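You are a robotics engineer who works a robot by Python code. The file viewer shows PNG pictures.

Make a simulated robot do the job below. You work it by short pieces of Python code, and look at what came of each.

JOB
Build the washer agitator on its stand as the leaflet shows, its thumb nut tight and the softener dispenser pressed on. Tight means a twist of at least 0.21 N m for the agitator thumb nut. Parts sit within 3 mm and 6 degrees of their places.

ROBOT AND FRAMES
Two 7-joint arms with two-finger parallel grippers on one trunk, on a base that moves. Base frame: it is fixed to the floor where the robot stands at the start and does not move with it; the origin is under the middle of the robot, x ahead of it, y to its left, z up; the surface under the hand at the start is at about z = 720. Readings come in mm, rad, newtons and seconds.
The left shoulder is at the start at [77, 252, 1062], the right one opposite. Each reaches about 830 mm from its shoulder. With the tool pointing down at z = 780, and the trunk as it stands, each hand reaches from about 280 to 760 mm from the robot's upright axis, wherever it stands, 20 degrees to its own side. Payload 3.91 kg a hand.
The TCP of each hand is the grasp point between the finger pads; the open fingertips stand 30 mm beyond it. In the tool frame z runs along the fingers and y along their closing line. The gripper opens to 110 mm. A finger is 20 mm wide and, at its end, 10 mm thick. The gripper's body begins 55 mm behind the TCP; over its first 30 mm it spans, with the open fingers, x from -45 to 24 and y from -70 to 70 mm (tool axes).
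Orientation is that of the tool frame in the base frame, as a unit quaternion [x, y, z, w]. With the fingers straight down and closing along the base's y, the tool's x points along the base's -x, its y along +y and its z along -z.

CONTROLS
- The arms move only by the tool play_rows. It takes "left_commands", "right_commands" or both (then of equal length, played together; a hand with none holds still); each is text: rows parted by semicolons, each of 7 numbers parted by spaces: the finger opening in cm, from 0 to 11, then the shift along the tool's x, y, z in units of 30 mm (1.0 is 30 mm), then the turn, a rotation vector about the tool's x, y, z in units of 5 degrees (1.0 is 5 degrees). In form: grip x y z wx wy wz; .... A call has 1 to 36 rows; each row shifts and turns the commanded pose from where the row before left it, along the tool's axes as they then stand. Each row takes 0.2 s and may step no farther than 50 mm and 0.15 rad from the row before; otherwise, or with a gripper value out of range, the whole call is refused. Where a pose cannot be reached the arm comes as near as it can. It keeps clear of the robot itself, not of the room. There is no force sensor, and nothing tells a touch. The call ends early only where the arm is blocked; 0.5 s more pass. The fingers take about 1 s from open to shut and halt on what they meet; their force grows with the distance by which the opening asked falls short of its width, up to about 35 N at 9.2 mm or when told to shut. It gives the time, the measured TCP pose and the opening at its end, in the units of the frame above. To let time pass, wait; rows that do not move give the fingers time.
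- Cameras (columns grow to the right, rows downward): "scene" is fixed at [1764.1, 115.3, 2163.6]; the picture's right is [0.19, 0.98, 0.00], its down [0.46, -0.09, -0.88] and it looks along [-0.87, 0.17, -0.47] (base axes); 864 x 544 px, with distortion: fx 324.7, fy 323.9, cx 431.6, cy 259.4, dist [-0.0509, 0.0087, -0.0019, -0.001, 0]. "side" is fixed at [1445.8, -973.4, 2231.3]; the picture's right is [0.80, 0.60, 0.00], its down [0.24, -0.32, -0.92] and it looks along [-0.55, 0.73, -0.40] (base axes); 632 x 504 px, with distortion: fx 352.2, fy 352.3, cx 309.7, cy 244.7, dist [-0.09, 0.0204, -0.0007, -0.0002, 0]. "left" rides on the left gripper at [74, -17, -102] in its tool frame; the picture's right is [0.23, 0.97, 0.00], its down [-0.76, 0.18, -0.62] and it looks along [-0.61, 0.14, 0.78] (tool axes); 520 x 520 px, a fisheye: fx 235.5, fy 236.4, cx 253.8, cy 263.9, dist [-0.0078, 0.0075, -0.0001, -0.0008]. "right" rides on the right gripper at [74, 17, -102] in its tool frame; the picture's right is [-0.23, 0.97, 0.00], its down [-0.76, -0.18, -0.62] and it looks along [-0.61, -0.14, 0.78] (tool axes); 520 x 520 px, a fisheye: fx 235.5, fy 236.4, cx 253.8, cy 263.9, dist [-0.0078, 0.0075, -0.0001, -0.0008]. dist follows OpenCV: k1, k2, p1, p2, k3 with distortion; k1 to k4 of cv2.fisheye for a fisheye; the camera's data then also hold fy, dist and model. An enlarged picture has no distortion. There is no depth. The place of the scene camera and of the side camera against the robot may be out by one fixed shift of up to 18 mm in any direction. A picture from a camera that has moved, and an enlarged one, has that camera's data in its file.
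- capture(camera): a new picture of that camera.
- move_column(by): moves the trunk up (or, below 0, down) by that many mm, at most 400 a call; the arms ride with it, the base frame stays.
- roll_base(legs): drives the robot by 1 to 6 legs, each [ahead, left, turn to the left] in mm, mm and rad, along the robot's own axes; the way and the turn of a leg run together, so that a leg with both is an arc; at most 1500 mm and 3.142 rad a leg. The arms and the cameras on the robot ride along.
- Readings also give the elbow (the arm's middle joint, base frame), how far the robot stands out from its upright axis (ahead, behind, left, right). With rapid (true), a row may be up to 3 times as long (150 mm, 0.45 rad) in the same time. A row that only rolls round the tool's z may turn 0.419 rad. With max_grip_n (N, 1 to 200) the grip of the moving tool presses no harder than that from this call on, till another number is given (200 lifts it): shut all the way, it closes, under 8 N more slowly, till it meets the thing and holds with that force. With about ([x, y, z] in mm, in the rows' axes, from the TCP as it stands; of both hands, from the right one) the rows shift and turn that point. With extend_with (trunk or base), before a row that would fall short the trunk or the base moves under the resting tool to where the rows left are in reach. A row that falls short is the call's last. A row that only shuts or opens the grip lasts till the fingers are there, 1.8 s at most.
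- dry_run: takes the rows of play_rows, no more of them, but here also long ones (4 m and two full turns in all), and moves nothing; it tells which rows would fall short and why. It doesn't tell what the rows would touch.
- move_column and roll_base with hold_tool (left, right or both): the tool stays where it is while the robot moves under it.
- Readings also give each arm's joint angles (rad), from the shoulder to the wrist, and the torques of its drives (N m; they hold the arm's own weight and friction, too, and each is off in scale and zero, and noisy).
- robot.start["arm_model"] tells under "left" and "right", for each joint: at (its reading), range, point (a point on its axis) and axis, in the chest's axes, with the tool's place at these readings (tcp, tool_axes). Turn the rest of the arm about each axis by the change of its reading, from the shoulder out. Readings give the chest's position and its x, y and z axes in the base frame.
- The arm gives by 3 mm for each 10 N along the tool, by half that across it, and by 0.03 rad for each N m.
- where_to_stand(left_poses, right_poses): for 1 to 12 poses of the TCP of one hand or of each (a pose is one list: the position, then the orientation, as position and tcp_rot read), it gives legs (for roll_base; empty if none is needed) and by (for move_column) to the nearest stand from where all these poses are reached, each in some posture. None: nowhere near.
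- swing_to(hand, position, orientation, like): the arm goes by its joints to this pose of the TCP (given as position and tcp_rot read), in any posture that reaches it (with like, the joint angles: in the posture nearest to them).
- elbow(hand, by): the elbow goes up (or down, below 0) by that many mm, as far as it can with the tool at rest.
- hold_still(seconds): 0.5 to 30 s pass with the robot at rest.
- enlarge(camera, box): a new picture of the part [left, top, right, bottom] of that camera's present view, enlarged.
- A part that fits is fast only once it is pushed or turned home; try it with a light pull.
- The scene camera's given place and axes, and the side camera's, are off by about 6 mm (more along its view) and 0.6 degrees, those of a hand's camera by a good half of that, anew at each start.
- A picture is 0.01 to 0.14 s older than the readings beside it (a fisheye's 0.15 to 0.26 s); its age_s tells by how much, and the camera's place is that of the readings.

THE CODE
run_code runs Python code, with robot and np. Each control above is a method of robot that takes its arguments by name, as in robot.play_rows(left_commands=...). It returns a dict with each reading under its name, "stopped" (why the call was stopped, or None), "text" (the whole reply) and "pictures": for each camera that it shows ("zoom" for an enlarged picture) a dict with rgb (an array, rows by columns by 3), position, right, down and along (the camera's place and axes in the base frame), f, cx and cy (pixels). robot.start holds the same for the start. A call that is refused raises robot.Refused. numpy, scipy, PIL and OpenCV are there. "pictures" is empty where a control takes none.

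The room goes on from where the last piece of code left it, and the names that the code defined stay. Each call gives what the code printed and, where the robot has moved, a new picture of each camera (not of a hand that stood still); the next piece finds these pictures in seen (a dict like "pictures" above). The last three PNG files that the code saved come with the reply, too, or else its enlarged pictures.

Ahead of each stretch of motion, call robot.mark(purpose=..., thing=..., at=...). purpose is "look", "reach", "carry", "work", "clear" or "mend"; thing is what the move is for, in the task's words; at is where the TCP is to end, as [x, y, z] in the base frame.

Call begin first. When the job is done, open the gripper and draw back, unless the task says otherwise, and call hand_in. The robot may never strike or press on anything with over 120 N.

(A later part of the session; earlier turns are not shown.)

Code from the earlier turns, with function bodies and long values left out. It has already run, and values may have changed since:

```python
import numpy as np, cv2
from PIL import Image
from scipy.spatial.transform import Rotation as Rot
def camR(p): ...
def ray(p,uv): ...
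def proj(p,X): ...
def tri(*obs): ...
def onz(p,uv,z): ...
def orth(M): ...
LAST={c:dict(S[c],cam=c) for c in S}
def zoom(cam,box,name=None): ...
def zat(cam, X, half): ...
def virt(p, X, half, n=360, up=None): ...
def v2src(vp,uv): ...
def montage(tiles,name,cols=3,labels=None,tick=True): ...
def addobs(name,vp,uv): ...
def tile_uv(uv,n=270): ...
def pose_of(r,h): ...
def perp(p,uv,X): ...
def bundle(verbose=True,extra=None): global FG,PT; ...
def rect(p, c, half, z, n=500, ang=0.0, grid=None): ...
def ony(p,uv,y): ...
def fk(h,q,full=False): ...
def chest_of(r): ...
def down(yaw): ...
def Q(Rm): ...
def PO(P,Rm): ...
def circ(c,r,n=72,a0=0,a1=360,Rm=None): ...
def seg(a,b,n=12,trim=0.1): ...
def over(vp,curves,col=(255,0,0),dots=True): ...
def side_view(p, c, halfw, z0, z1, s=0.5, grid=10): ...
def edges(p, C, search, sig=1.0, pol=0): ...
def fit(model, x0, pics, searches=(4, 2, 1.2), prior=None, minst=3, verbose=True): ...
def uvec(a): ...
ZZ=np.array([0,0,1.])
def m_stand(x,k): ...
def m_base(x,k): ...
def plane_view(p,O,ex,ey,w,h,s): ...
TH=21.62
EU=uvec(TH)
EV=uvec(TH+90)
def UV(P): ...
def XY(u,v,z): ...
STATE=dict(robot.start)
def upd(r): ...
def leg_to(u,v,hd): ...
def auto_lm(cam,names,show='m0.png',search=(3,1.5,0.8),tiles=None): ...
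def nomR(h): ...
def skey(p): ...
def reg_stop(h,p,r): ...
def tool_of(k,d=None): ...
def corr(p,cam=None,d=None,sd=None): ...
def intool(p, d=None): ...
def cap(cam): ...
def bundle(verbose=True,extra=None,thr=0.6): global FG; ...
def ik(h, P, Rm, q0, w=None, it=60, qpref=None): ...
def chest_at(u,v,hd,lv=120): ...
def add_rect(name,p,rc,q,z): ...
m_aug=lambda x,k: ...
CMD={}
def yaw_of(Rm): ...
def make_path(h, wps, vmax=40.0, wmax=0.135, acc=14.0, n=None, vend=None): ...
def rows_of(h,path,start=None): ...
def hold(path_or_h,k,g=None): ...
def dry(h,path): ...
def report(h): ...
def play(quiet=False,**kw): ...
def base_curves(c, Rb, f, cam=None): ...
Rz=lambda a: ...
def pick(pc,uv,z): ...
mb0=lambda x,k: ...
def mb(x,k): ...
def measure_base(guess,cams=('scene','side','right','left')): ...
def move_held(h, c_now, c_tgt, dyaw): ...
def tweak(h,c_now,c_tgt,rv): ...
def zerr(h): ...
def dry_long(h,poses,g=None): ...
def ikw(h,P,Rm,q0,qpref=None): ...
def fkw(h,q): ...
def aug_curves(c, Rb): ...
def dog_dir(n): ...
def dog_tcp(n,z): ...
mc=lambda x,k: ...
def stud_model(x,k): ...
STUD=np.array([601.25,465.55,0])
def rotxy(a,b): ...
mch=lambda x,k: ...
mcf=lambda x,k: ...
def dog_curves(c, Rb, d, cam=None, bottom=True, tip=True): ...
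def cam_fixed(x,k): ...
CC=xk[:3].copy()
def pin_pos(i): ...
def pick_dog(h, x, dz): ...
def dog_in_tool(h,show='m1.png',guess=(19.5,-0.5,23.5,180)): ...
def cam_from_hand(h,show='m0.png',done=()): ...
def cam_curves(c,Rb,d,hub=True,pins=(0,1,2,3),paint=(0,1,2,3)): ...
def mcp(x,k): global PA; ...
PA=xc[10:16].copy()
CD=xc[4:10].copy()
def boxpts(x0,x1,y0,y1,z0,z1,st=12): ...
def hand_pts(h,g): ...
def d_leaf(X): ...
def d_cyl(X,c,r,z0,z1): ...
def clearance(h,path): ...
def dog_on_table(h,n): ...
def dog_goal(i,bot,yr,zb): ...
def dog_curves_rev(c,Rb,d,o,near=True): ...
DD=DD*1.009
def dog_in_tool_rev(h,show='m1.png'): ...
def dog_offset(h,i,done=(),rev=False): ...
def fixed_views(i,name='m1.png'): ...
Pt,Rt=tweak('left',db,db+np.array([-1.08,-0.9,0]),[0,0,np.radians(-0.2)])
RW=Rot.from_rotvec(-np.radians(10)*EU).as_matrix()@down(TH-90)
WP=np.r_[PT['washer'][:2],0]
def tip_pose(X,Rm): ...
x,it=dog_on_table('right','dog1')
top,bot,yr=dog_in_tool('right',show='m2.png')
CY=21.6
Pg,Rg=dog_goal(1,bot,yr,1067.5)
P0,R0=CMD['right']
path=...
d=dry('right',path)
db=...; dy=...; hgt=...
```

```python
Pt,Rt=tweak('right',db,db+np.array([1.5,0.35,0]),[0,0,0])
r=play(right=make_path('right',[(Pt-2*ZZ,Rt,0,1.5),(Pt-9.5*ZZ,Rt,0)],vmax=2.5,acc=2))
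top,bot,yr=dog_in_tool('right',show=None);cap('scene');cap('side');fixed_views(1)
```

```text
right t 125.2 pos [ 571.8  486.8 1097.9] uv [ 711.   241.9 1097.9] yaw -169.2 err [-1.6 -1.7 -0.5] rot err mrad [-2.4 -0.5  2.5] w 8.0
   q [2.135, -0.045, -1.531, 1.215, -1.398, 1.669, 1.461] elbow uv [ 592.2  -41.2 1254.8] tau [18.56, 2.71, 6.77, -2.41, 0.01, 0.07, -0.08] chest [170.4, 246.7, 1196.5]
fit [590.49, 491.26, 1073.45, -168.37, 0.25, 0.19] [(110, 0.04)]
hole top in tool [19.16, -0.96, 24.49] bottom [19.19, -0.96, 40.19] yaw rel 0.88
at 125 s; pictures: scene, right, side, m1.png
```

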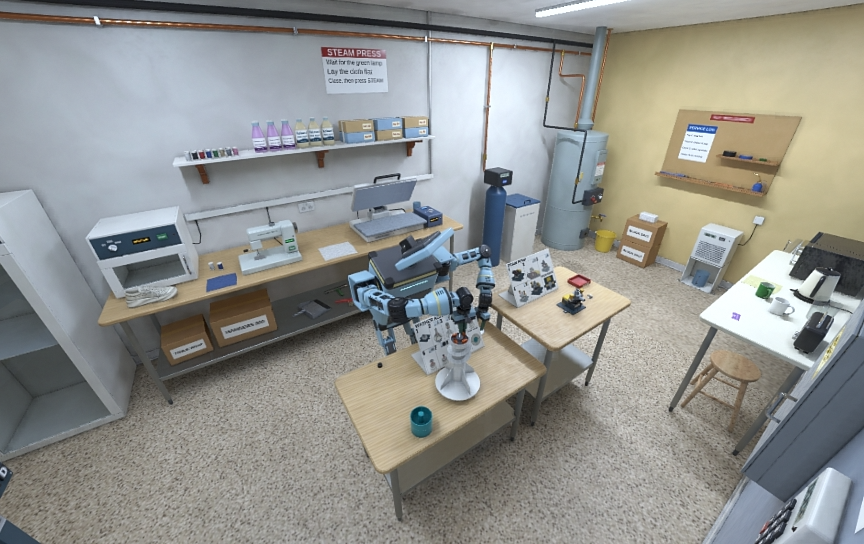

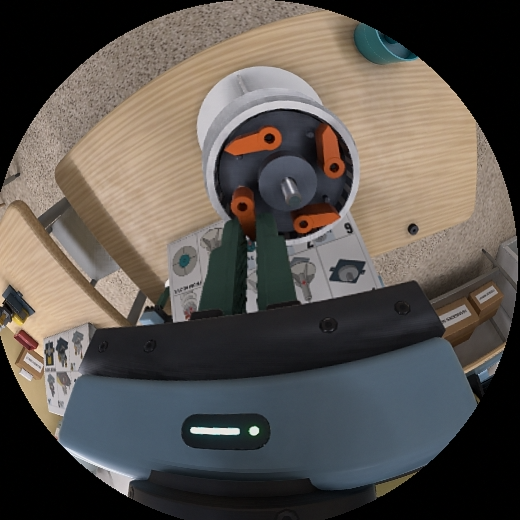

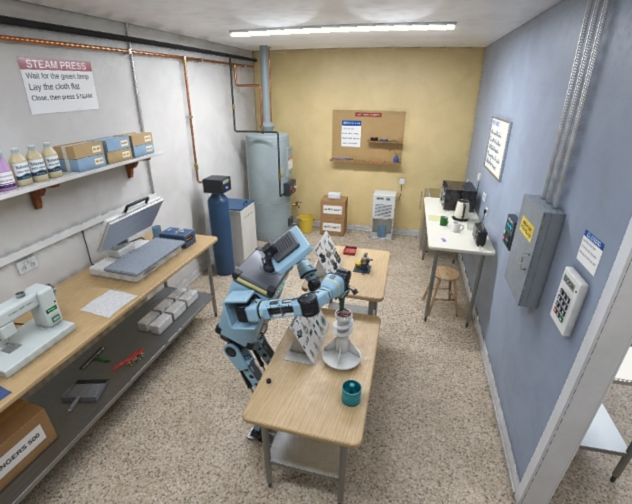

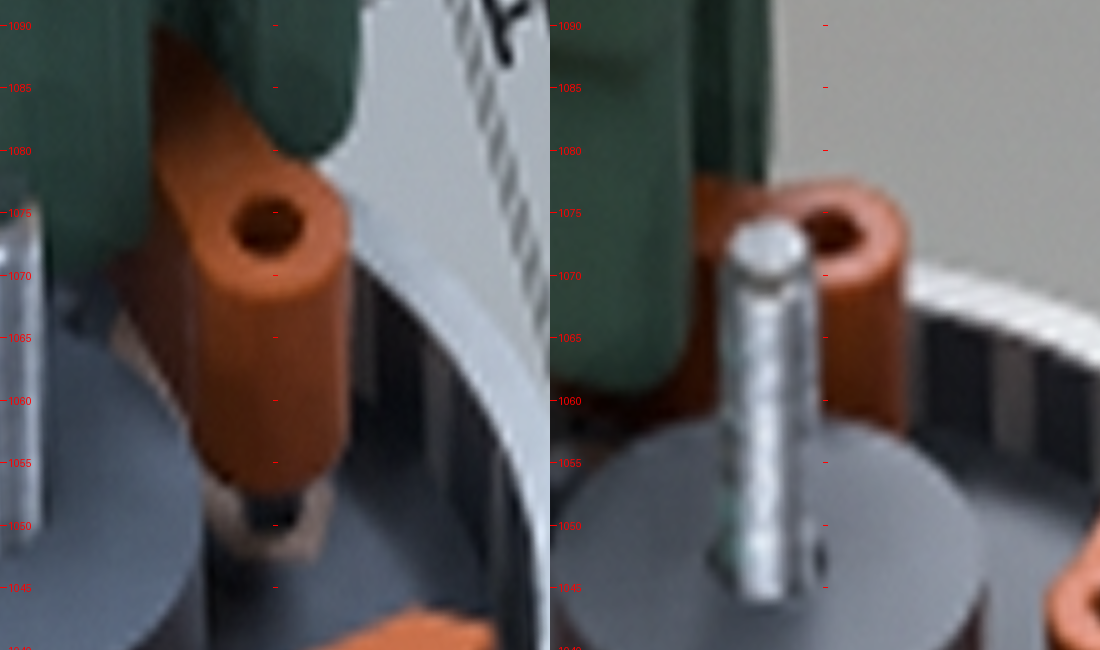

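```python
P0,R0=CMD['right']
r=play(right=make_path('right',[(P0+np.array([0.1,0.25,-6.8]),R0,0)],vmax=2.5,acc=2))
top,bot,yr=dog_in_tool('right',show=None);cap('scene');cap('side');fixed_views(1)
robot.mark(purpose='clear',thing='dog',at=[572,488,1150])
P0,R0=CMD['right'];r=play(right=[(P0+0.4*ZZ,R0,13.6)],quiet=True)
r=play(right=make_path('right',[(P0+25*ZZ,R0,13.6),(np.r_[P0[:2],1150],R0,30)],vmax=25,acc=10))
def check_dogs(h,name='m0.png'):
    p=zat(h,CC+12*ZZ,54)
    xh_=fit(lambda x,k:[circ(x[:3],CD[2],60),circ(np.array(x[:3])-8.6*ZZ,43.24)],CC+16.9*ZZ,[p],searches=(2.5,1.2,0.5),minst=1)
    cs=[]
    for i in range(4):
        c0=xh_+29*uvec(CY+90*i);z=xh_[2]-0.8
        m=lambda x,k:dog_curves(np.r_[x[:2],z],Rz(x[2]),DD,bottom=False)
        x=fit(m,np.r_[c0[:2],CY+90*i+PA[0]],[p],searches=(1.2,0.6,0.3),minst=1,verbose=False);cs+=m(x,0);v=x[:2]-xh_[:2]
        print('dog',i,'radius',round(np.linalg.norm(v),2),'pin angle',round(np.degrees(np.arctan2(v[1],v[0]))%90,1),'yaw off',round(x[2]-(CY+90*i+PA[0]),1))
    Image.fromarray(over(virt(p,CC+12*ZZ,52,n=900),cs,col=(0,255,0))).save(name)
check_dogs('right')
NP=np.r_[PT['nut'][:2],0]
for yw in(-68.4,21.6):
  for zz in(752,760,770,780):
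    print(yw,zz,dry_long('right',[(XY(640,-60,1110),down(-130)),(XY(520,-100,850),down((yw-100)/2)),(NP+zz*ZZ+50*EU,down(yw)),(NP+zz*ZZ,down(yw))],g=45)[:150])
```

```text
right t 126.1 pos [ 573.   487.9 1091.8] uv [ 712.5  242.5 1091.8] yaw -169.3 err [-0.5 -0.8  0.1] rot err mrad [-3.4 -1.4  2.4] w 8.0
   q [2.124, -0.045, -1.538, 1.213, -1.407, 1.66, 1.461] elbow uv [ 594.9  -40.8 1247.4] tau [18.88, 2.12, 7.07, -2.21, -0.05, -0.16, 0.03] chest [170.5, 246.7, 1196.5]
fit [591.67, 492.38, 1067.27, -168.48, 0.53, 0.78] [(115, 0.04)]
hole top in tool [19.15, -0.97, 24.49] bottom [19.26, -0.95, 40.19] yaw rel 0.77
right t 128.4 pos [ 572.3  488.9 1149.2] uv [ 712.2  243.6 1149.2] yaw -169.3 err [-1.2  0.1 -0.8] rot err mrad [-1.5 -0.9  2.3] w 30.1
   q [2.211, -0.075, -1.482, 1.127, -1.353, 1.749, 1.424] elbow uv [ 584.8  -26.4 1279.8] tau [19.26, 3.84, 6.59, -2.17, 0.01, -0.07, -0.1] chest [170.4, 246.6, 1196.5]
fit [601.85, 465.23, 1067.99] [(129, 0.07)]
dog 0 radius 28.52 pin angle 19.8 yaw off -0.8
dog 1 radius 29.03 pin angle 19.6 yaw off 0.1
dog 2 radius 28.75 pin angle 20.5 yaw off -1.6
dog 3 radius 28.76 pin angle 20.2 yaw off -1.5
-68.4 752 every row is in reach
-68.4 760 every row is in reach
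-68.4 770 right hand would fall short: row 4 (row 4: joint 4 at its end (1 is at the shoulder); short by 23.0 mm and 0.0 rad; the last pose is in reach with the
-68.4 780 right hand would fall short: row 4 (row 4: joint 4 at its end (1 is at the shoulder); short by 38.0 mm and 0.0 rad; the last pose is in reach with the
21.6 752 every row is in reach
21.6 760 every row is in reach
21.6 770 right hand would fall short: row 4 (row 4: joint 4 at its end (1 is at the shoulder); short by 22.0 mm and 0.0 rad; the last pose is in reach with the
21.6 780 right hand would fall short: row 4 (row 4: joint 4 at its end (1 is at the shoulder); short by 37.0 mm and 0.0 rad; the last pose is in reach with the
at 128 s; pictures: scene, right, side, m1.png, m0.png
```

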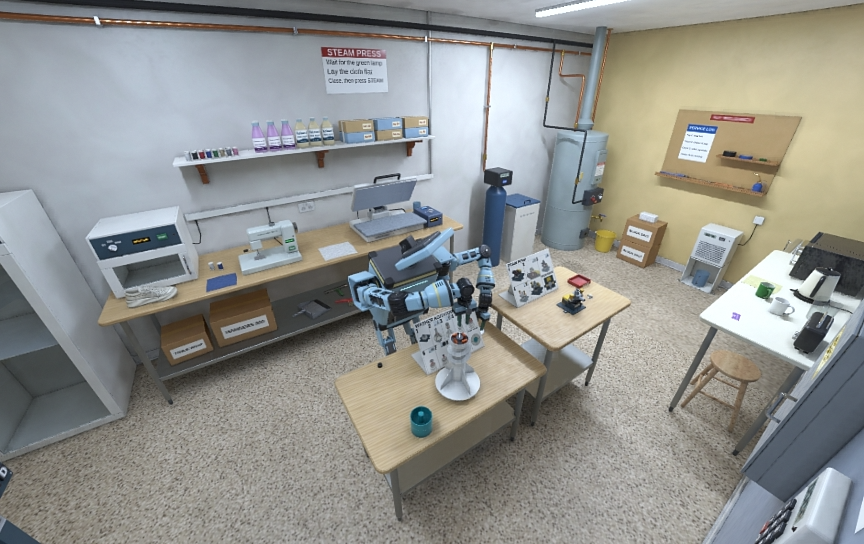

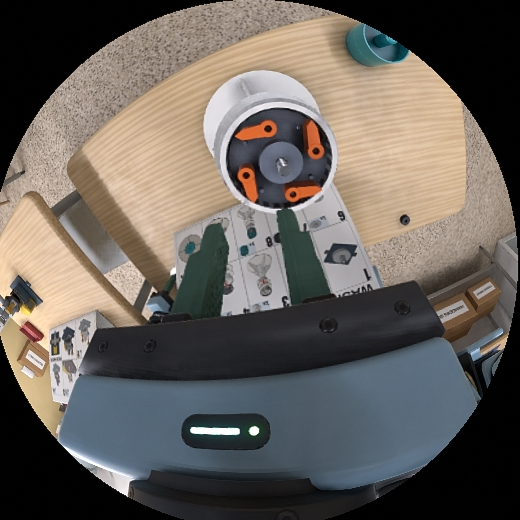

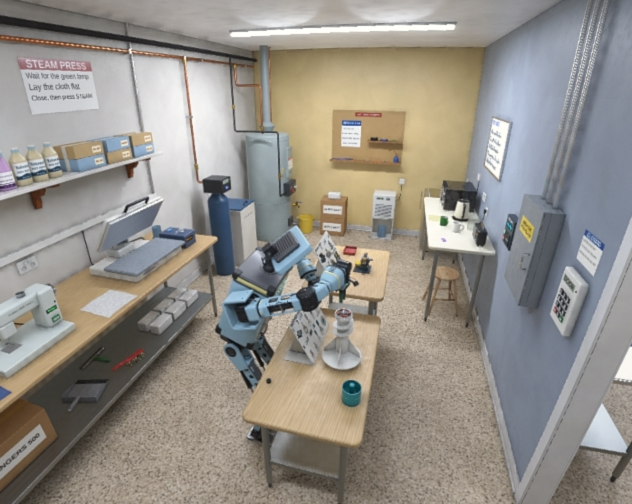

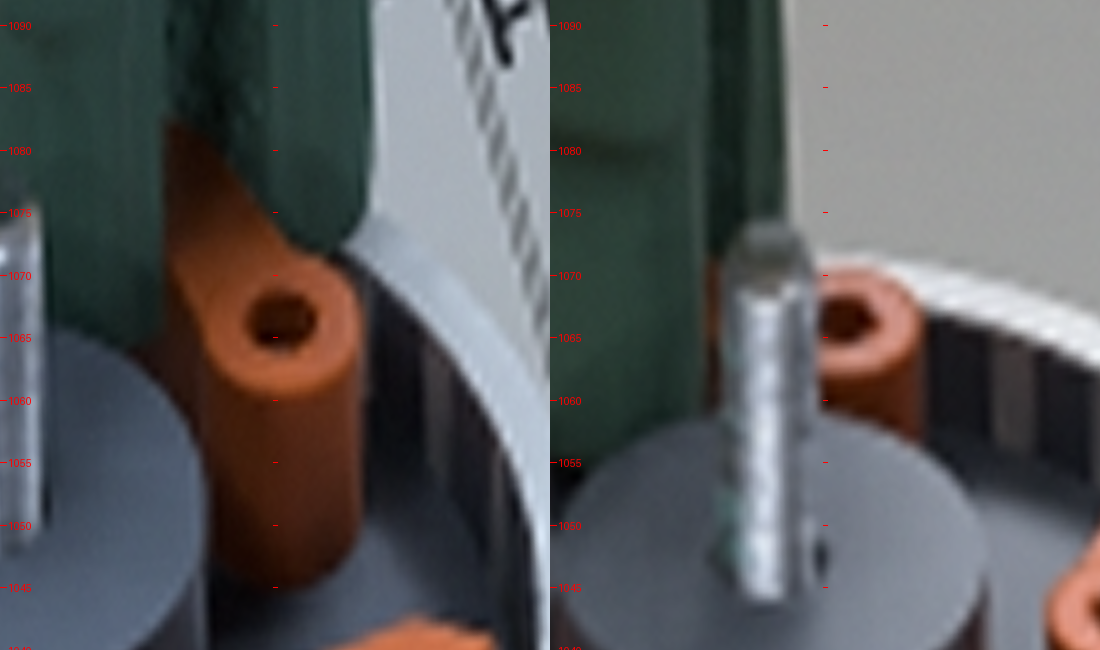

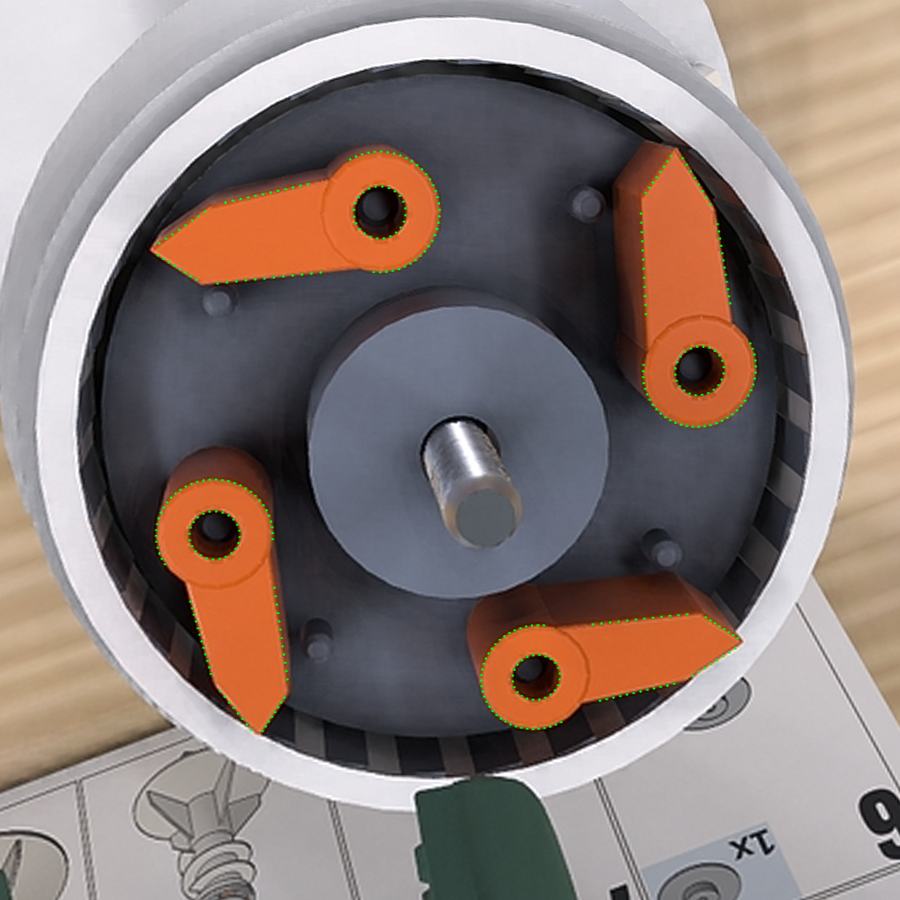

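```python
robot.mark(purpose='reach',thing='agitator thumb nut',at=[374,60.4,753])
path=make_path('right',[(XY(640,-30,1120),down(-100),40,120),(XY(530,-100,860),down(-5),46,90),(NP+766*ZZ+28*EU,down(TH),46)],vend=6,wmax=0.147,vmax=46)
d=dry('right',path);print(len(path),d);clearance('right',path)
if d.startswith('every'): r=play(right=path)
cap('left');wz=zat('left',WP+727*ZZ,50)
def wash_curves(c,Rb,d,o=None):
    # c: centre of the hub's top; d: r_hub, r_hole, hub height, r_disc
    return [circ(c,d[0],60,Rm=Rb),circ(c,d[1],30,Rm=Rb),circ(c-Rb@(d[2]*ZZ),d[3],100,Rm=Rb)]
mw=lambda x,k:wash_curves(np.array(x[:3]),np.eye(3),x[3:7])
xw=fit(mw,[*PT['washer'],16,4.5,11,41],[wz],searches=(2.5,1.2,0.5),minst=0.8,prior=lambda x:[(x[2]-734)*5])
WD=xw[3:7].copy();Pe,Re=tool_of(skey(LAST['left']));print(Pe,CMD['left'][0])
Image.fromarray(over(virt(wz,WP+727*ZZ,48,n=900),mw(xw,0),col=(0,255,0))).save('m0.png')
```

```text
29 every row is in reach
min clearance: hand-leaflet, arm-leaflet, stud, auger [125.8 136.5  27.   49.2] at rows [20 25  2  4] of 29
right t 134.7 pos [400.   68.5 766. ] uv [397.1 -83.7 766. ] yaw 21.5 err [-0.2 -2.2 -0. ] rot err mrad [-2.5  1.9 -1.4] w 45.5
   q [1.264, 1.105, -1.993, 2.487, -2.616, 1.286, -1.52] elbow uv [ 397.1 -371.  1073.3] tau [7.09, 6.92, 2.66, 4.32, 0.05, -0.12, -0.05] chest [172.3, 247.4, 1192.9]
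fit [190.86, 716.15, 734.0, 15.77, 4.46, 11.05, 39.54] [(176, 0.03)]
[190.4 721.  778.4] [190.5 721.2 779.5]
at 135 s; pictures: scene, right, side, m0.png
```

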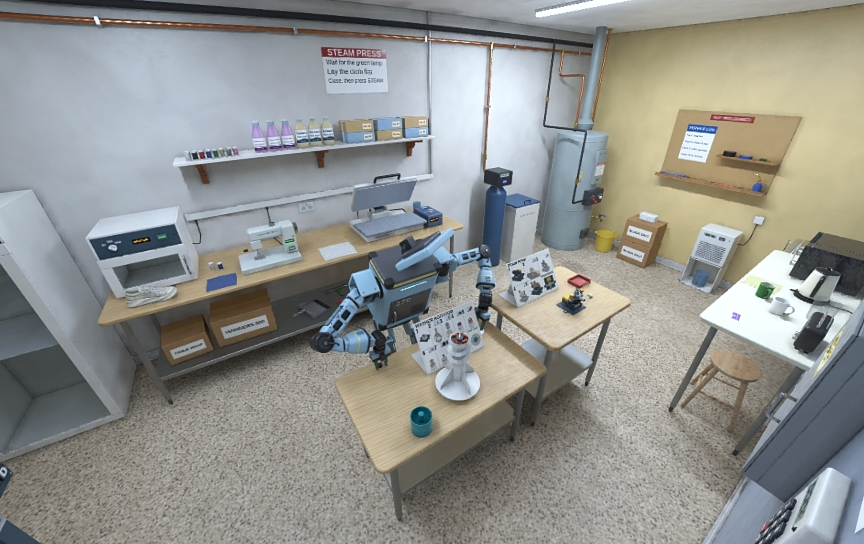

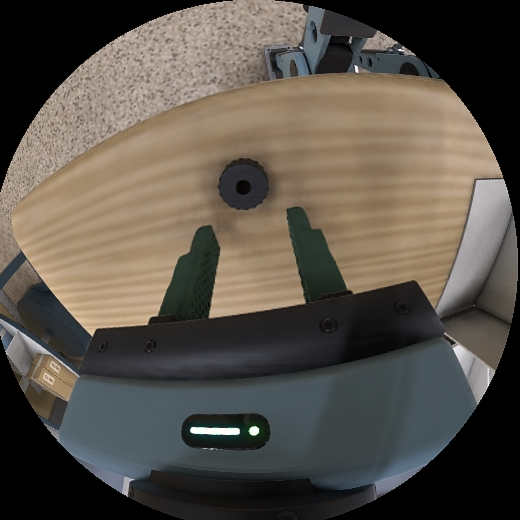

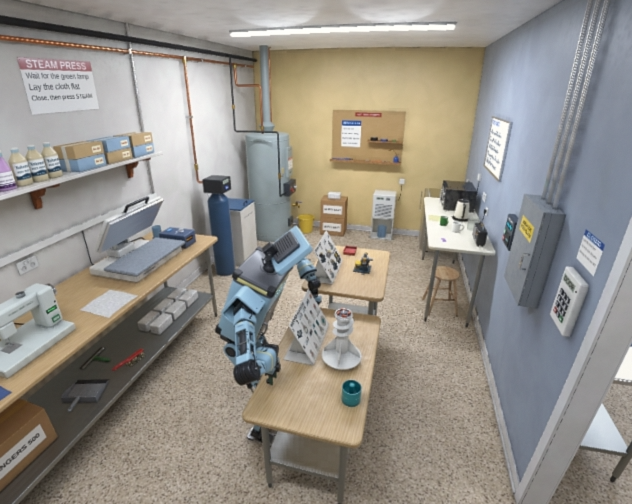

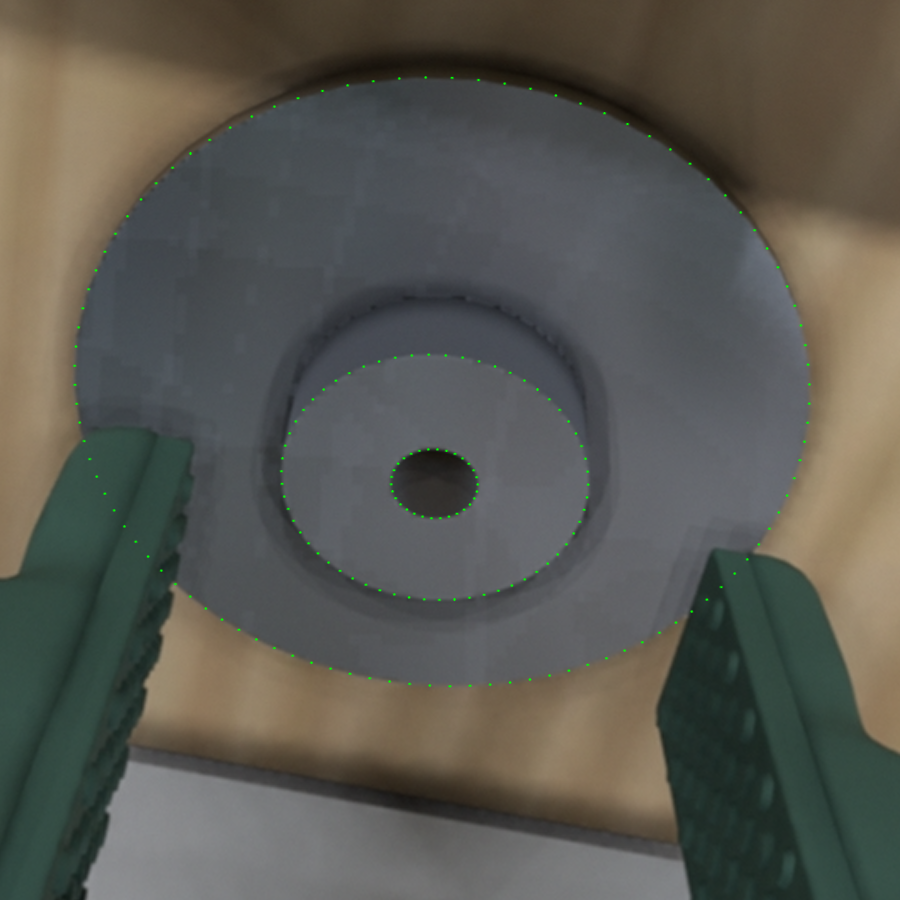

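```python
WD=np.array([15.96,4.52,11.2,40.0])
xw=fit(lambda x,k:wash_curves(np.array(x[:3]),np.eye(3),WD),xw[:3]-[0,0,1.5],[wz],searches=(1.2,0.5),minst=0.8)
Pe,Re=tool_of(skey(LAST['left']));P0,R0=CMD['left']
tipn=Pe+30*Re[:,2];G=P0+(xw-7.8*ZZ-tipn)+0.7*EV;print(G-P0,G+30*R0[:,2])
robot.mark(purpose='reach',thing='cover',at=G.tolist())
path=make_path('left',[(G,R0,42)],vmax=9,acc=5,vend=3);path+=hold(path,1,0)
r=play(left=path)
def wash_in_tool(h,guess,show='m1.png'):
    Pe,Re=tool_of(skey(LAST[h]));X=Pe+Re@guess;p=zat(h,X-6*ZZ,46)
    m=lambda x,k:wash_curves(np.array(x[:3]),rotxy(x[3],x[4]),WD)
    x=fit(m,np.r_[X,0,0],[p],searches=(2,1.0,0.5),minst=0.8)
    it=Re.T@(x[:3]-Pe);ax=Re.T@rotxy(x[3],x[4])@ZZ;print('hub top in tool',np.round(it,2).tolist())
    if show: Image.fromarray(over(virt(p,X-6*ZZ,46,n=700),m(x,0),col=(0,255,0))).save(show)
    return it,ax,x
wt,wax,x=wash_in_tool('left',R0.T@(7.8*ZZ-0.7*EV)+[0,0,30])
cap('scene');cap('side');st_s=zat('scene',STUD+1075*ZZ,55);st_d=zat('side',STUD+1075*ZZ,55)
def stud_model(x,k):
    pc=corr((st_s,st_d)[k]);d=np.r_[x[:2],0]-np.r_[pc['position'][:2],0];d/=np.linalg.norm(d);a=np.array([d[1],-d[0],0])
    return [circ(x[:3],2.8,20,-60,240,Rm=np.array([a,d,ZZ]).T)]+[seg(np.r_[x[:2],1072]+s*4*a,np.r_[x[:2],1088]+s*4*a,16) for s in(-1,1)]
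xst=fit(stud_model,[601.3,465.5,1092.2],[st_s,st_d],searches=(1.2,0.8));STUD=np.r_[xst[:2],0]
Rg=RW;Pg=STUD+(1092.3+14.2+4)*ZZ-Rg@wt
P0,R0=CMD['left']
path=make_path('left',[(P0+45*ZZ+16*EV,R0,0,25),(XY(520,660,880),R0,0,90),(XY(680,500,1160),R0,0,110),(np.r_[Pg[:2],1150],Rg,0,12),(Pg,Rg,0)],vend=4,vmax=42)
d=dry('left',path);print(len(path),d,Pg);clearance('left',path)
robot.mark(purpose='carry',thing='cover',at=(Pg-28*ZZ).tolist())
if d.startswith('every') and 28<STATE['left_gripper_width']<34:
    r=play(left=path)
    wt,wax,x=wash_in_tool('left',wt)
    cap('scene');cap('side');w_s=zat('scene',STUD+1095*ZZ,58);w_d=zat('side',STUD+1095*ZZ,58)
    mwf=lambda x_,k:wash_curves(np.array(x_[:3]),rotxy(x[3],x[4]),WD)
    xf=fit(mwf,x[:3],[w_s,w_d],searches=(2,1.2,0.8));print('cover - stud',xf-STUD)
    montage([over(virt(p,STUD+1095*ZZ,52,n=520),mwf(xf,0)) for p in(w_s,w_d)],'m0.png',cols=2)
```

```text
fit [191.44, 715.16, 732.49] [(176, 0.03)]
[ -1.1  -0.4 -24.2] [191.3 715.9 725.8]
left t 136.8 pos [189.4 720.5 755.1] uv [441.6 600.  755.1] yaw -68.3 err [ 0.  -0.2 -0.2] rot err mrad [0.7 1.2 1.5] w 31.0
   q [1.649, 1.625, -2.211, 2.108, 1.185, -0.691, -0.997] elbow uv [ 267.9  752.5 1167.9] tau [3.81, 4.3, 4.03, 2.54, -0.03, 0.02, 0.05] chest [172.3, 247.4, 1192.9]
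fit [191.05, 715.56, 733.47, 0.04, 0.11] [(166, 0.04)]
hub top in tool [-1.4, -0.32, 22.22]
fit [601.28, 465.6, 1092.19] [(36, 0.16), (45, 0.04)]
26 every row is in reach [ 599.6  470.6 1132.1]
min clearance: hand-leaflet, arm-leaflet, stud, auger [51.2 38.6  9.6 41.9] at rows [ 0  0 25 25] of 26
left t 142.4 pos [ 599.6  471.  1130.9] uv [ 731.   216.9 1130.9] yaw -68.3 err [-0.   0.4 -1.3] rot err mrad [0.5 1.2 1.8] w 31.0
   q [2.168, 0.377, -1.496, 1.504, 1.841, -1.581, -0.412] elbow uv [ 580.7  511.3 1259.9] tau [19.21, 0.45, 7.76, -1.19, -0.02, 0.18, -0.02] chest [172.5, 247.5, 1192.5]
fit [601.23, 466.16, 1109.37, -0.05, 0.01] [(167, 0.05)]
hub top in tool [-1.31, -0.29, 22.05]
fit [601.16, 466.84, 1109.49] [(122, 0.3), (152, 0.13)]
cover - stud [  -0.1    1.2 1109.5]
at 142 s; pictures: scene, left, side, m1.png, m0.png
```

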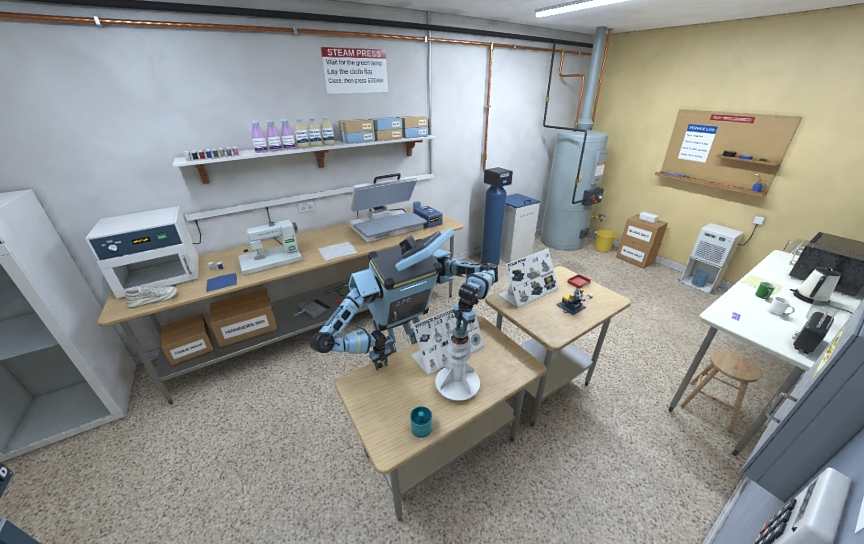

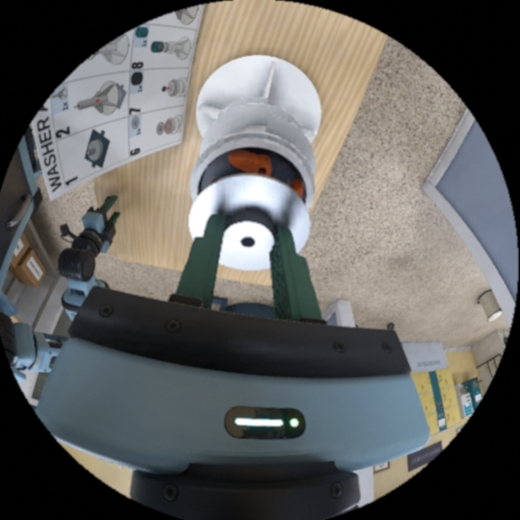

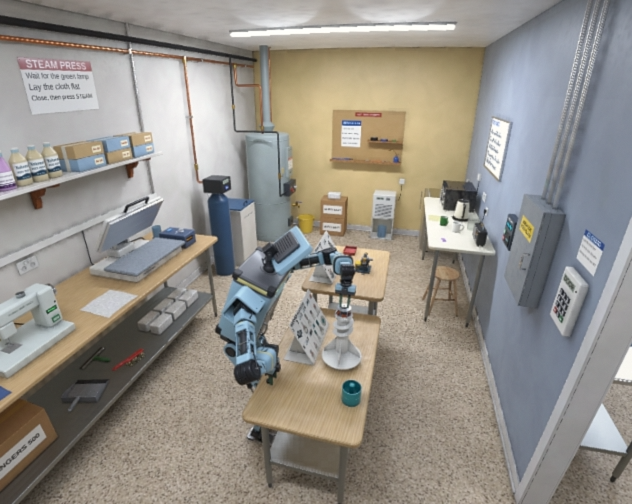

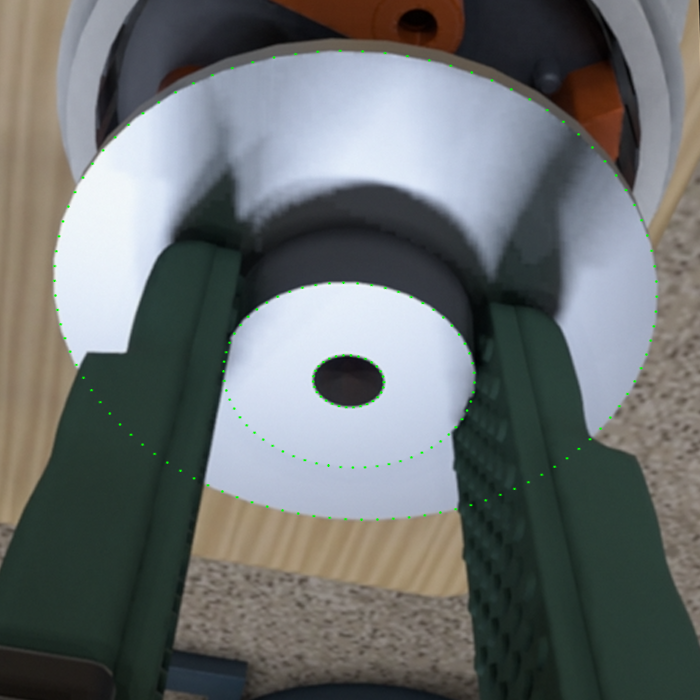

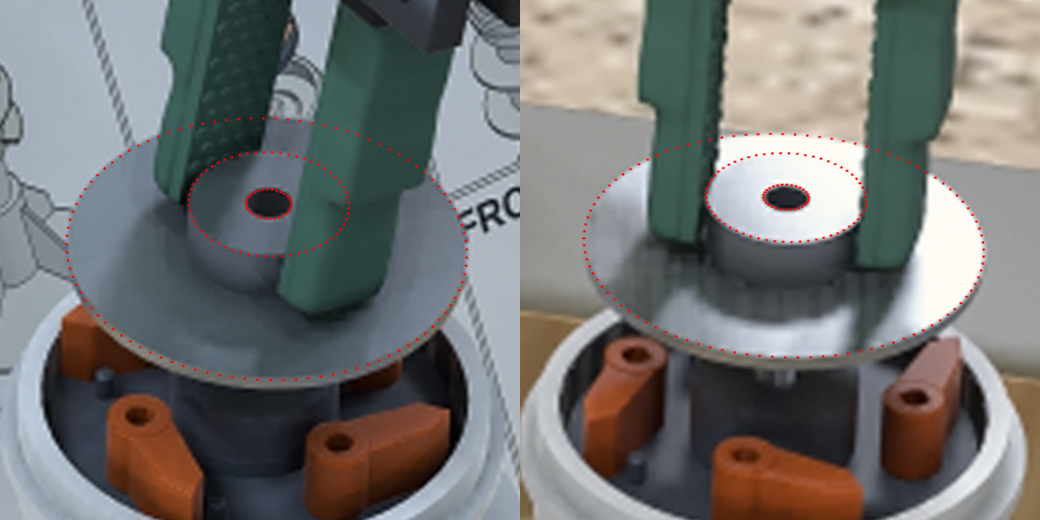

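```python
P0,R0=CMD['left'];Pt=P0+np.array([0.1,-1.15,0])
r=play(left=make_path('left',[(Pt-1.2*ZZ,R0,0,1.0),(Pt-9*ZZ,R0,0)],vmax=3,acc=2))
wt2,wax2,x=wash_in_tool('left',wt,show=None)
ok=np.linalg.norm(wt2-wt)<0.7 and np.linalg.norm(wax2-wax)<0.02 and zerr('left')<2.5
print(ok)
if ok:
    r=play(left=make_path('left',[(Pt-28.3*ZZ,R0,0)],vmax=5,acc=3,vend=1.2))
    wt2,wax2,x=wash_in_tool('left',wt)
cap('scene');cap('side');w_s=zat('scene',STUD+1075*ZZ,58);w_d=zat('side',STUD+1075*ZZ,58)
xf=fit(mwf,x[:3],[w_s,w_d],searches=(2,1.2,0.8));print('cover - stud',xf-STUD)
montage([over(virt(p,STUD+1075*ZZ,52,n=520),mwf(xf,0)) for p in(w_s,w_d)],'m0.png',cols=2)
```

```text
left t 143.6 pos [ 599.4  469.5 1122.3] uv [ 730.2  215.6 1122.3] yaw -68.2 err [-0.4  0.  -0.8] rot err mrad [0.4 1.3 2.3] w 31.0
   q [2.157, 0.375, -1.515, 1.51, 1.836, -1.559, -0.412] elbow uv [ 581.5  511.9 1257.4] tau [18.88, 0.62, 7.65, -0.71, -0.14, 0.3, 0.07] chest [170.7, 246.7, 1195.5]
fit [600.96, 464.56, 1100.74, -0.09, 0.17] [(165, 0.05)]
hub top in tool [-1.33, -0.32, 22.16]
True
left t 145.1 pos [ 599.5  469.1 1103.1] uv [ 730.1  215.2 1103.1] yaw -68.2 err [-0.3 -0.4 -0.7] rot err mrad [1.3 1.2 2.2] w 31.0
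   q [2.124, 0.386, -1.525, 1.534, 1.808, -1.531, -0.403] elbow uv [ 582.1  514.4 1250.6] tau [19.68, 0.46, 7.9, -0.55, -0.03, 0.19, 0.06] chest [170.7, 246.7, 1195.5]
fit [601.04, 464.2, 1081.54, 0.04, 0.02] [(155, 0.05)]
hub top in tool [-1.31, -0.33, 22.13]
fit [601.52, 465.34, 1081.78] [(100, 0.31), (141, 0.12)]
cover - stud [   0.2   -0.3 1081.8]
at 145 s; pictures: scene, left, side, m1.png, m0.png
```

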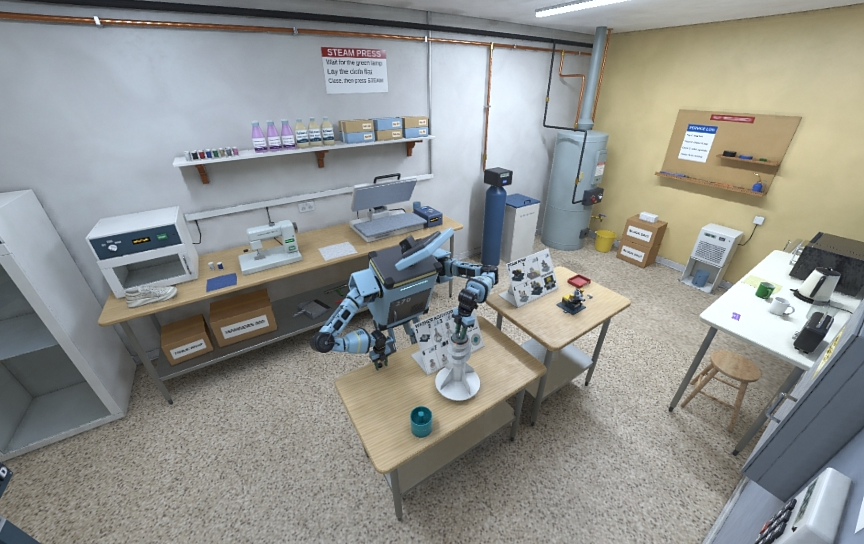

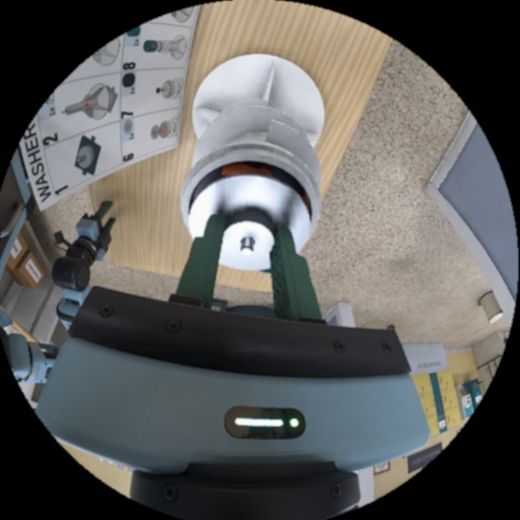

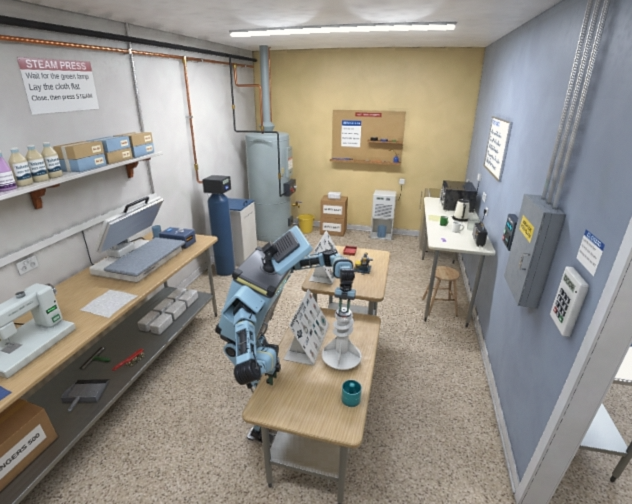

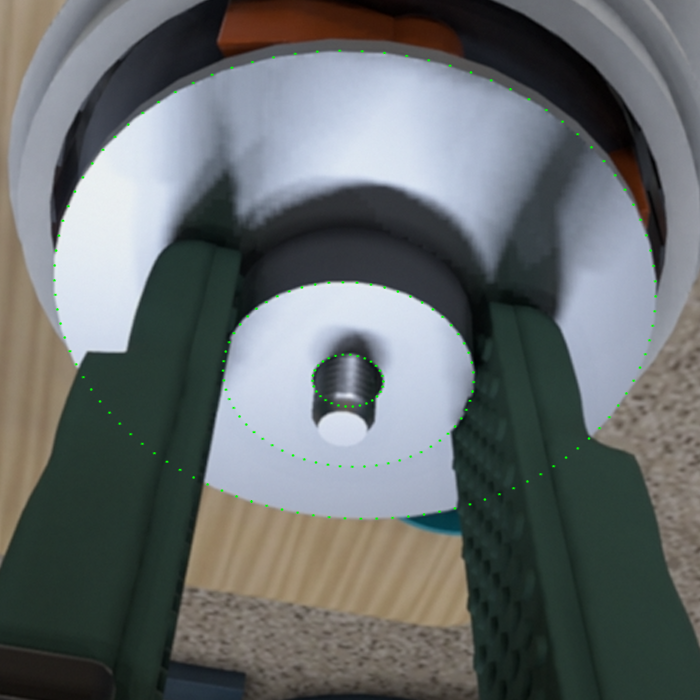

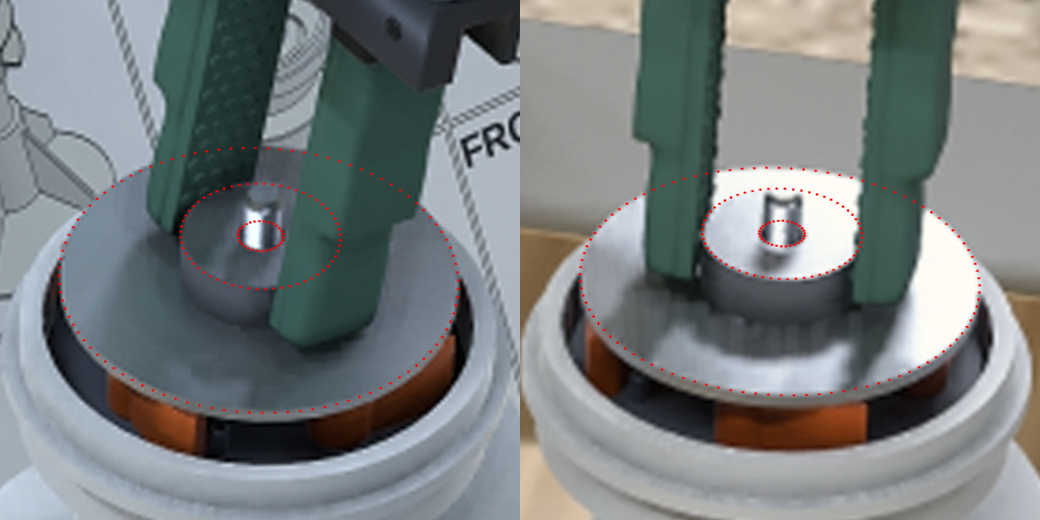

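```python
P0,R0=CMD['left']
r=play(left=[(P0-1.2*ZZ,R0,0)])
robot.mark(purpose='clear',thing='cover',at=XY(640,520,1130).tolist())
r=play(left=[(P0-0.3*ZZ,R0,44)],quiet=True)
path=make_path('left',[(P0+50*ZZ+6*EV,R0,50,25),(XY(640,520,1140),down(-50),80)])
d=dry('left',path);print(len(path),d);clearance('left',path)
if d.startswith('every'): r=play(left=path)
cap('right');nz=zat('right',NP+728*ZZ,22)
Image.fromarray(rect(nz,NP,19,733.7,n=900,ang=np.radians(TH))['rgb']).save('m0.png')
xn=fit(lambda x,k:[circ(np.r_[x[:2],733.7],x[2],40)],[*NP[:2],4.4],[nz],searches=(2.5,1,0.4),minst=0.4)
Pe,Re=tool_of(skey(LAST['right']));print(Pe,CMD['right'][0],Re.T@(np.r_[xn[:2],733.7]-Pe))
cap('scene');cap('side');w_s=zat('scene',STUD+1075*ZZ,58);w_d=zat('side',STUD+1075*ZZ,58)
xf=fit(lambda x_,k:wash_curves(np.array(x_[:3]),np.eye(3),WD),xf,[w_s,w_d],searches=(1.2,0.8));print('cover - stud',xf-STUD)
montage([side_view(p,STUD,45,1020,1110,s=0.17,grid=5) for p in (w_s,w_d)],'m1.png',cols=2)
```

```text
left t 145.6 pos [ 599.5  469.1 1103.1] uv [ 730.1  215.2 1103.1] yaw -68.3 err [-0.3 -0.4  0.4] rot err mrad [1.3 0.8 2.2] w 31.0
   q [2.124, 0.386, -1.525, 1.536, 1.806, -1.531, -0.403] elbow uv [ 582.9  515.6 1246.6] tau [17.71, 0.22, 7.18, -0.45, -0.12, 0.2, 0.0] chest [170.6, 246.7, 1195.5]
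12 every row is in reach
min clearance: hand-leaflet, arm-leaflet, stud, auger [199.1 172.8  18.4  20.4] at rows [11  0  0  0] of 12
left t 149.0 pos [ 403.3  719.8 1138. ] uv [ 640.1  520.6 1138. ] yaw -50.1 err [-0.1  0.6 -2. ] rot err mrad [ 1.1  0.1 -1.7] w 79.8
   q [2.265, 1.171, -1.524, 1.95, 1.82, -1.843, -0.44] elbow uv [ 417.2  714.2 1237.9] tau [12.33, -4.12, 6.97, -0.96, -0.11, -0.12, 0.07] chest [171.3, 246.7, 1194.2]
fit [373.71, 59.77, 4.55] [(38, 0.12)]
[400.   68.4 765.9] [400.2  70.7 766. ] [27.6  1.7 32.3]
fit [600.95, 465.53, 1081.7] [(144, 0.24), (151, 0.11)]
cover - stud [  -0.3   -0.1 1081.7]
at 149 s; pictures: scene, left, side, m0.png, m1.png
```

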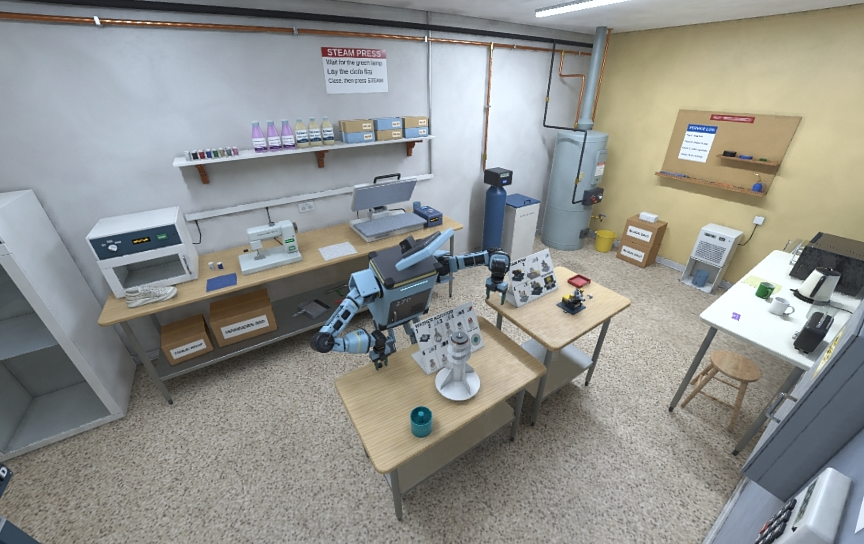

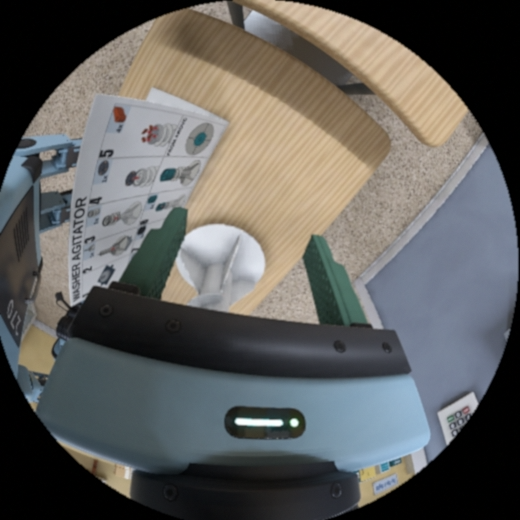

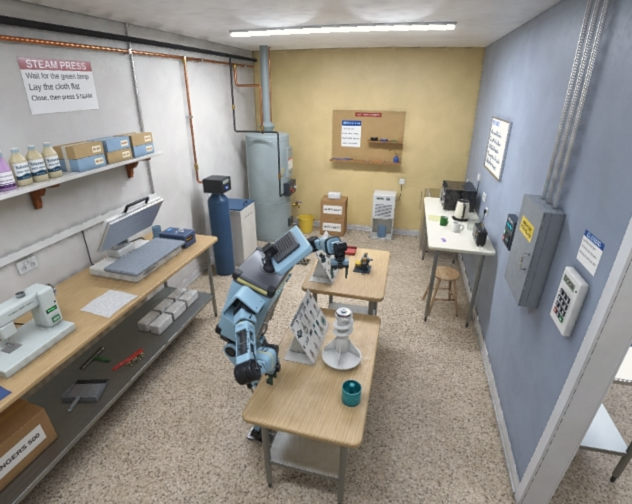

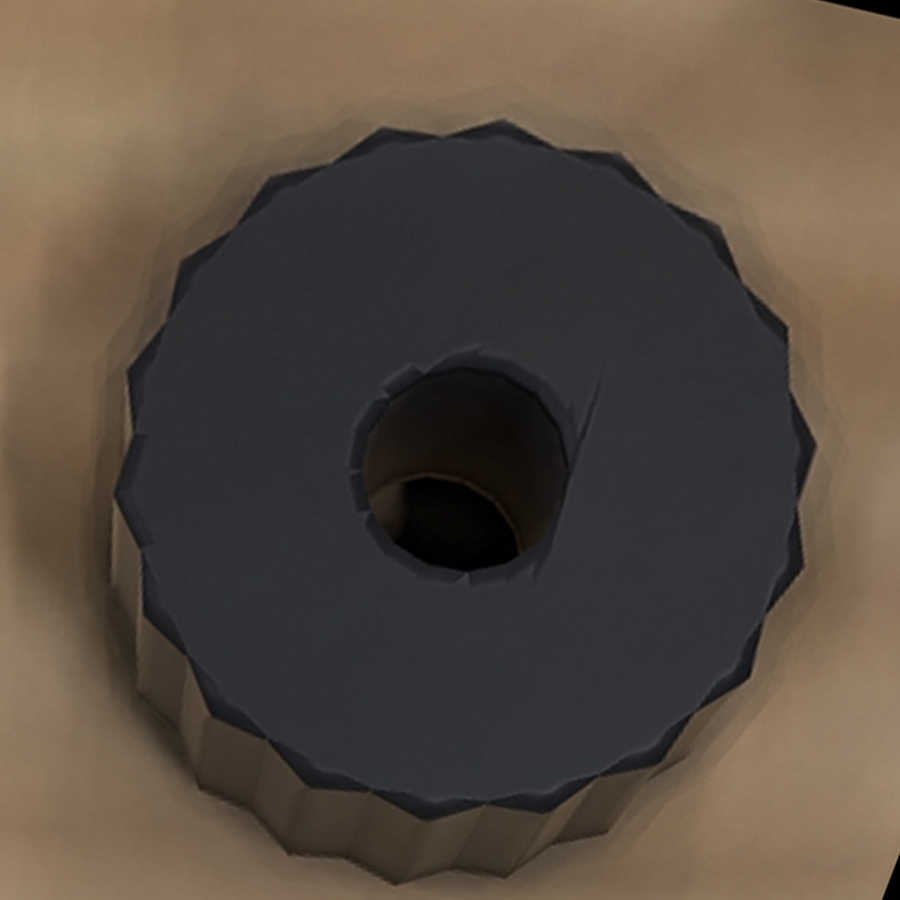

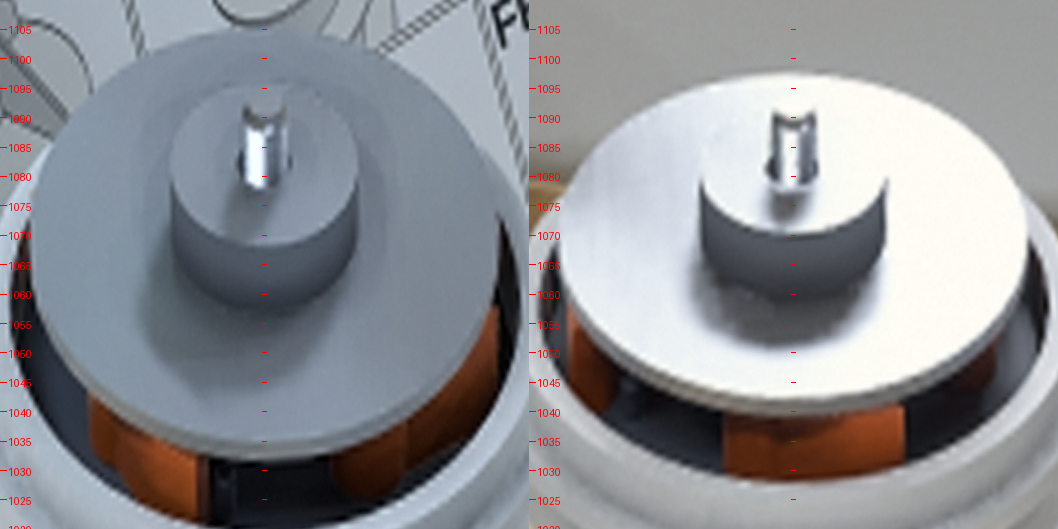

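```python
def nut_curves(c,Rb,ph,full=True):
    cs=[circ(c,4.38,30,Rm=Rb)]
    for k in range(18):
        a=ph+20*k
        for s in(-1,1): cs.append(seg(c+Rb@(14.9*uvec(a)),c+Rb@(14.12*uvec(a+s*10)),3,0.25))
    return cs
def nut_fit(h,X,ph,show='m0.png',tilt=False,zprior=3.):
    p=zat(h,X-3*ZZ,21)
    m=lambda x,k:nut_curves(np.array(x[:3]),rotxy(x[4],x[5]),x[3])
    x=fit(lambda x,k:[circ(np.r_[x[:2],X[2]],14.5,72),circ(np.r_[x[:2],X[2]],4.38,30)],X[:2],[p],searches=(2,1),minst=0.5,verbose=False)
    x=fit(m,np.r_[x,X[2],ph,0,0],[p],searches=(0.8,0.4,0.3),minst=0.5,prior=lambda x:[(x[2]-X[2])*zprior,x[4]*(0.1 if tilt else 10),x[5]*(0.1 if tilt else 10)])
    Pe,Re=tool_of(skey(LAST[h]));it=Re.T@(x[:3]-Pe);print('nut top in tool',np.round(it,2).tolist(),'tooth phase rel',round((x[3]-yaw_of(Re))%20,1))
    if show: Image.fromarray(over(virt(p,X-3*ZZ,20,n=700),m(x,0),col=(0,255,0))).save(show)
    return it,x
it,xn=nut_fit('right',np.r_[373.7,59.75,733.7],TH+90+4,show=None)
Pe,Re=tool_of(skey(LAST['right']));P0,R0=CMD['right']
G=P0+np.r_[(xn[:3]-Pe)[:2],-13.2];Rg=down(xn[3]-90-10+0.1)
path=make_path('right',[(G,Rg,40)],vmax=10,acc=5,vend=3);d=dry('right',path);print(d)
robot.mark(purpose='reach',thing='agitator thumb nut',at=G.tolist())
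if d.startswith('every'):
    r=play(right=path)
    Pe,Re=tool_of(skey(LAST['right']));it,xn=nut_fit('right',Pe+Re@np.array([0,0,19.1]),xn[3])
```

```text
fit [373.59, 59.5, 733.75, 115.45, -0.0, -0.0] [(133, 0.03)]
nut top in tool [27.77, 1.47, 32.21] tooth phase rel 14.0
every row is in reach
right t 150.8 pos [373.2  61.  753.3] uv [369.5 -80.8 753.3] yaw 15.6 err [-0.5 -0.8  0.5] rot err mrad [-2.9  0.5  1.4] w 40.7
   q [1.175, 1.087, -2.026, 2.487, -2.74, 1.297, -1.36] elbow uv [ 389.2 -367.  1053.7] tau [6.71, 6.75, 1.68, 5.75, 0.09, -0.11, -0.13] chest [171.4, 246.8, 1194.2]
fit [373.67, 60.7, 734.42, 115.47, -0.0, -0.0] [(129, 0.04)]
nut top in tool [-0.35, -0.4, 18.84] tooth phase rel 19.8
at 151 s; pictures: scene, right, side, m0.png
```

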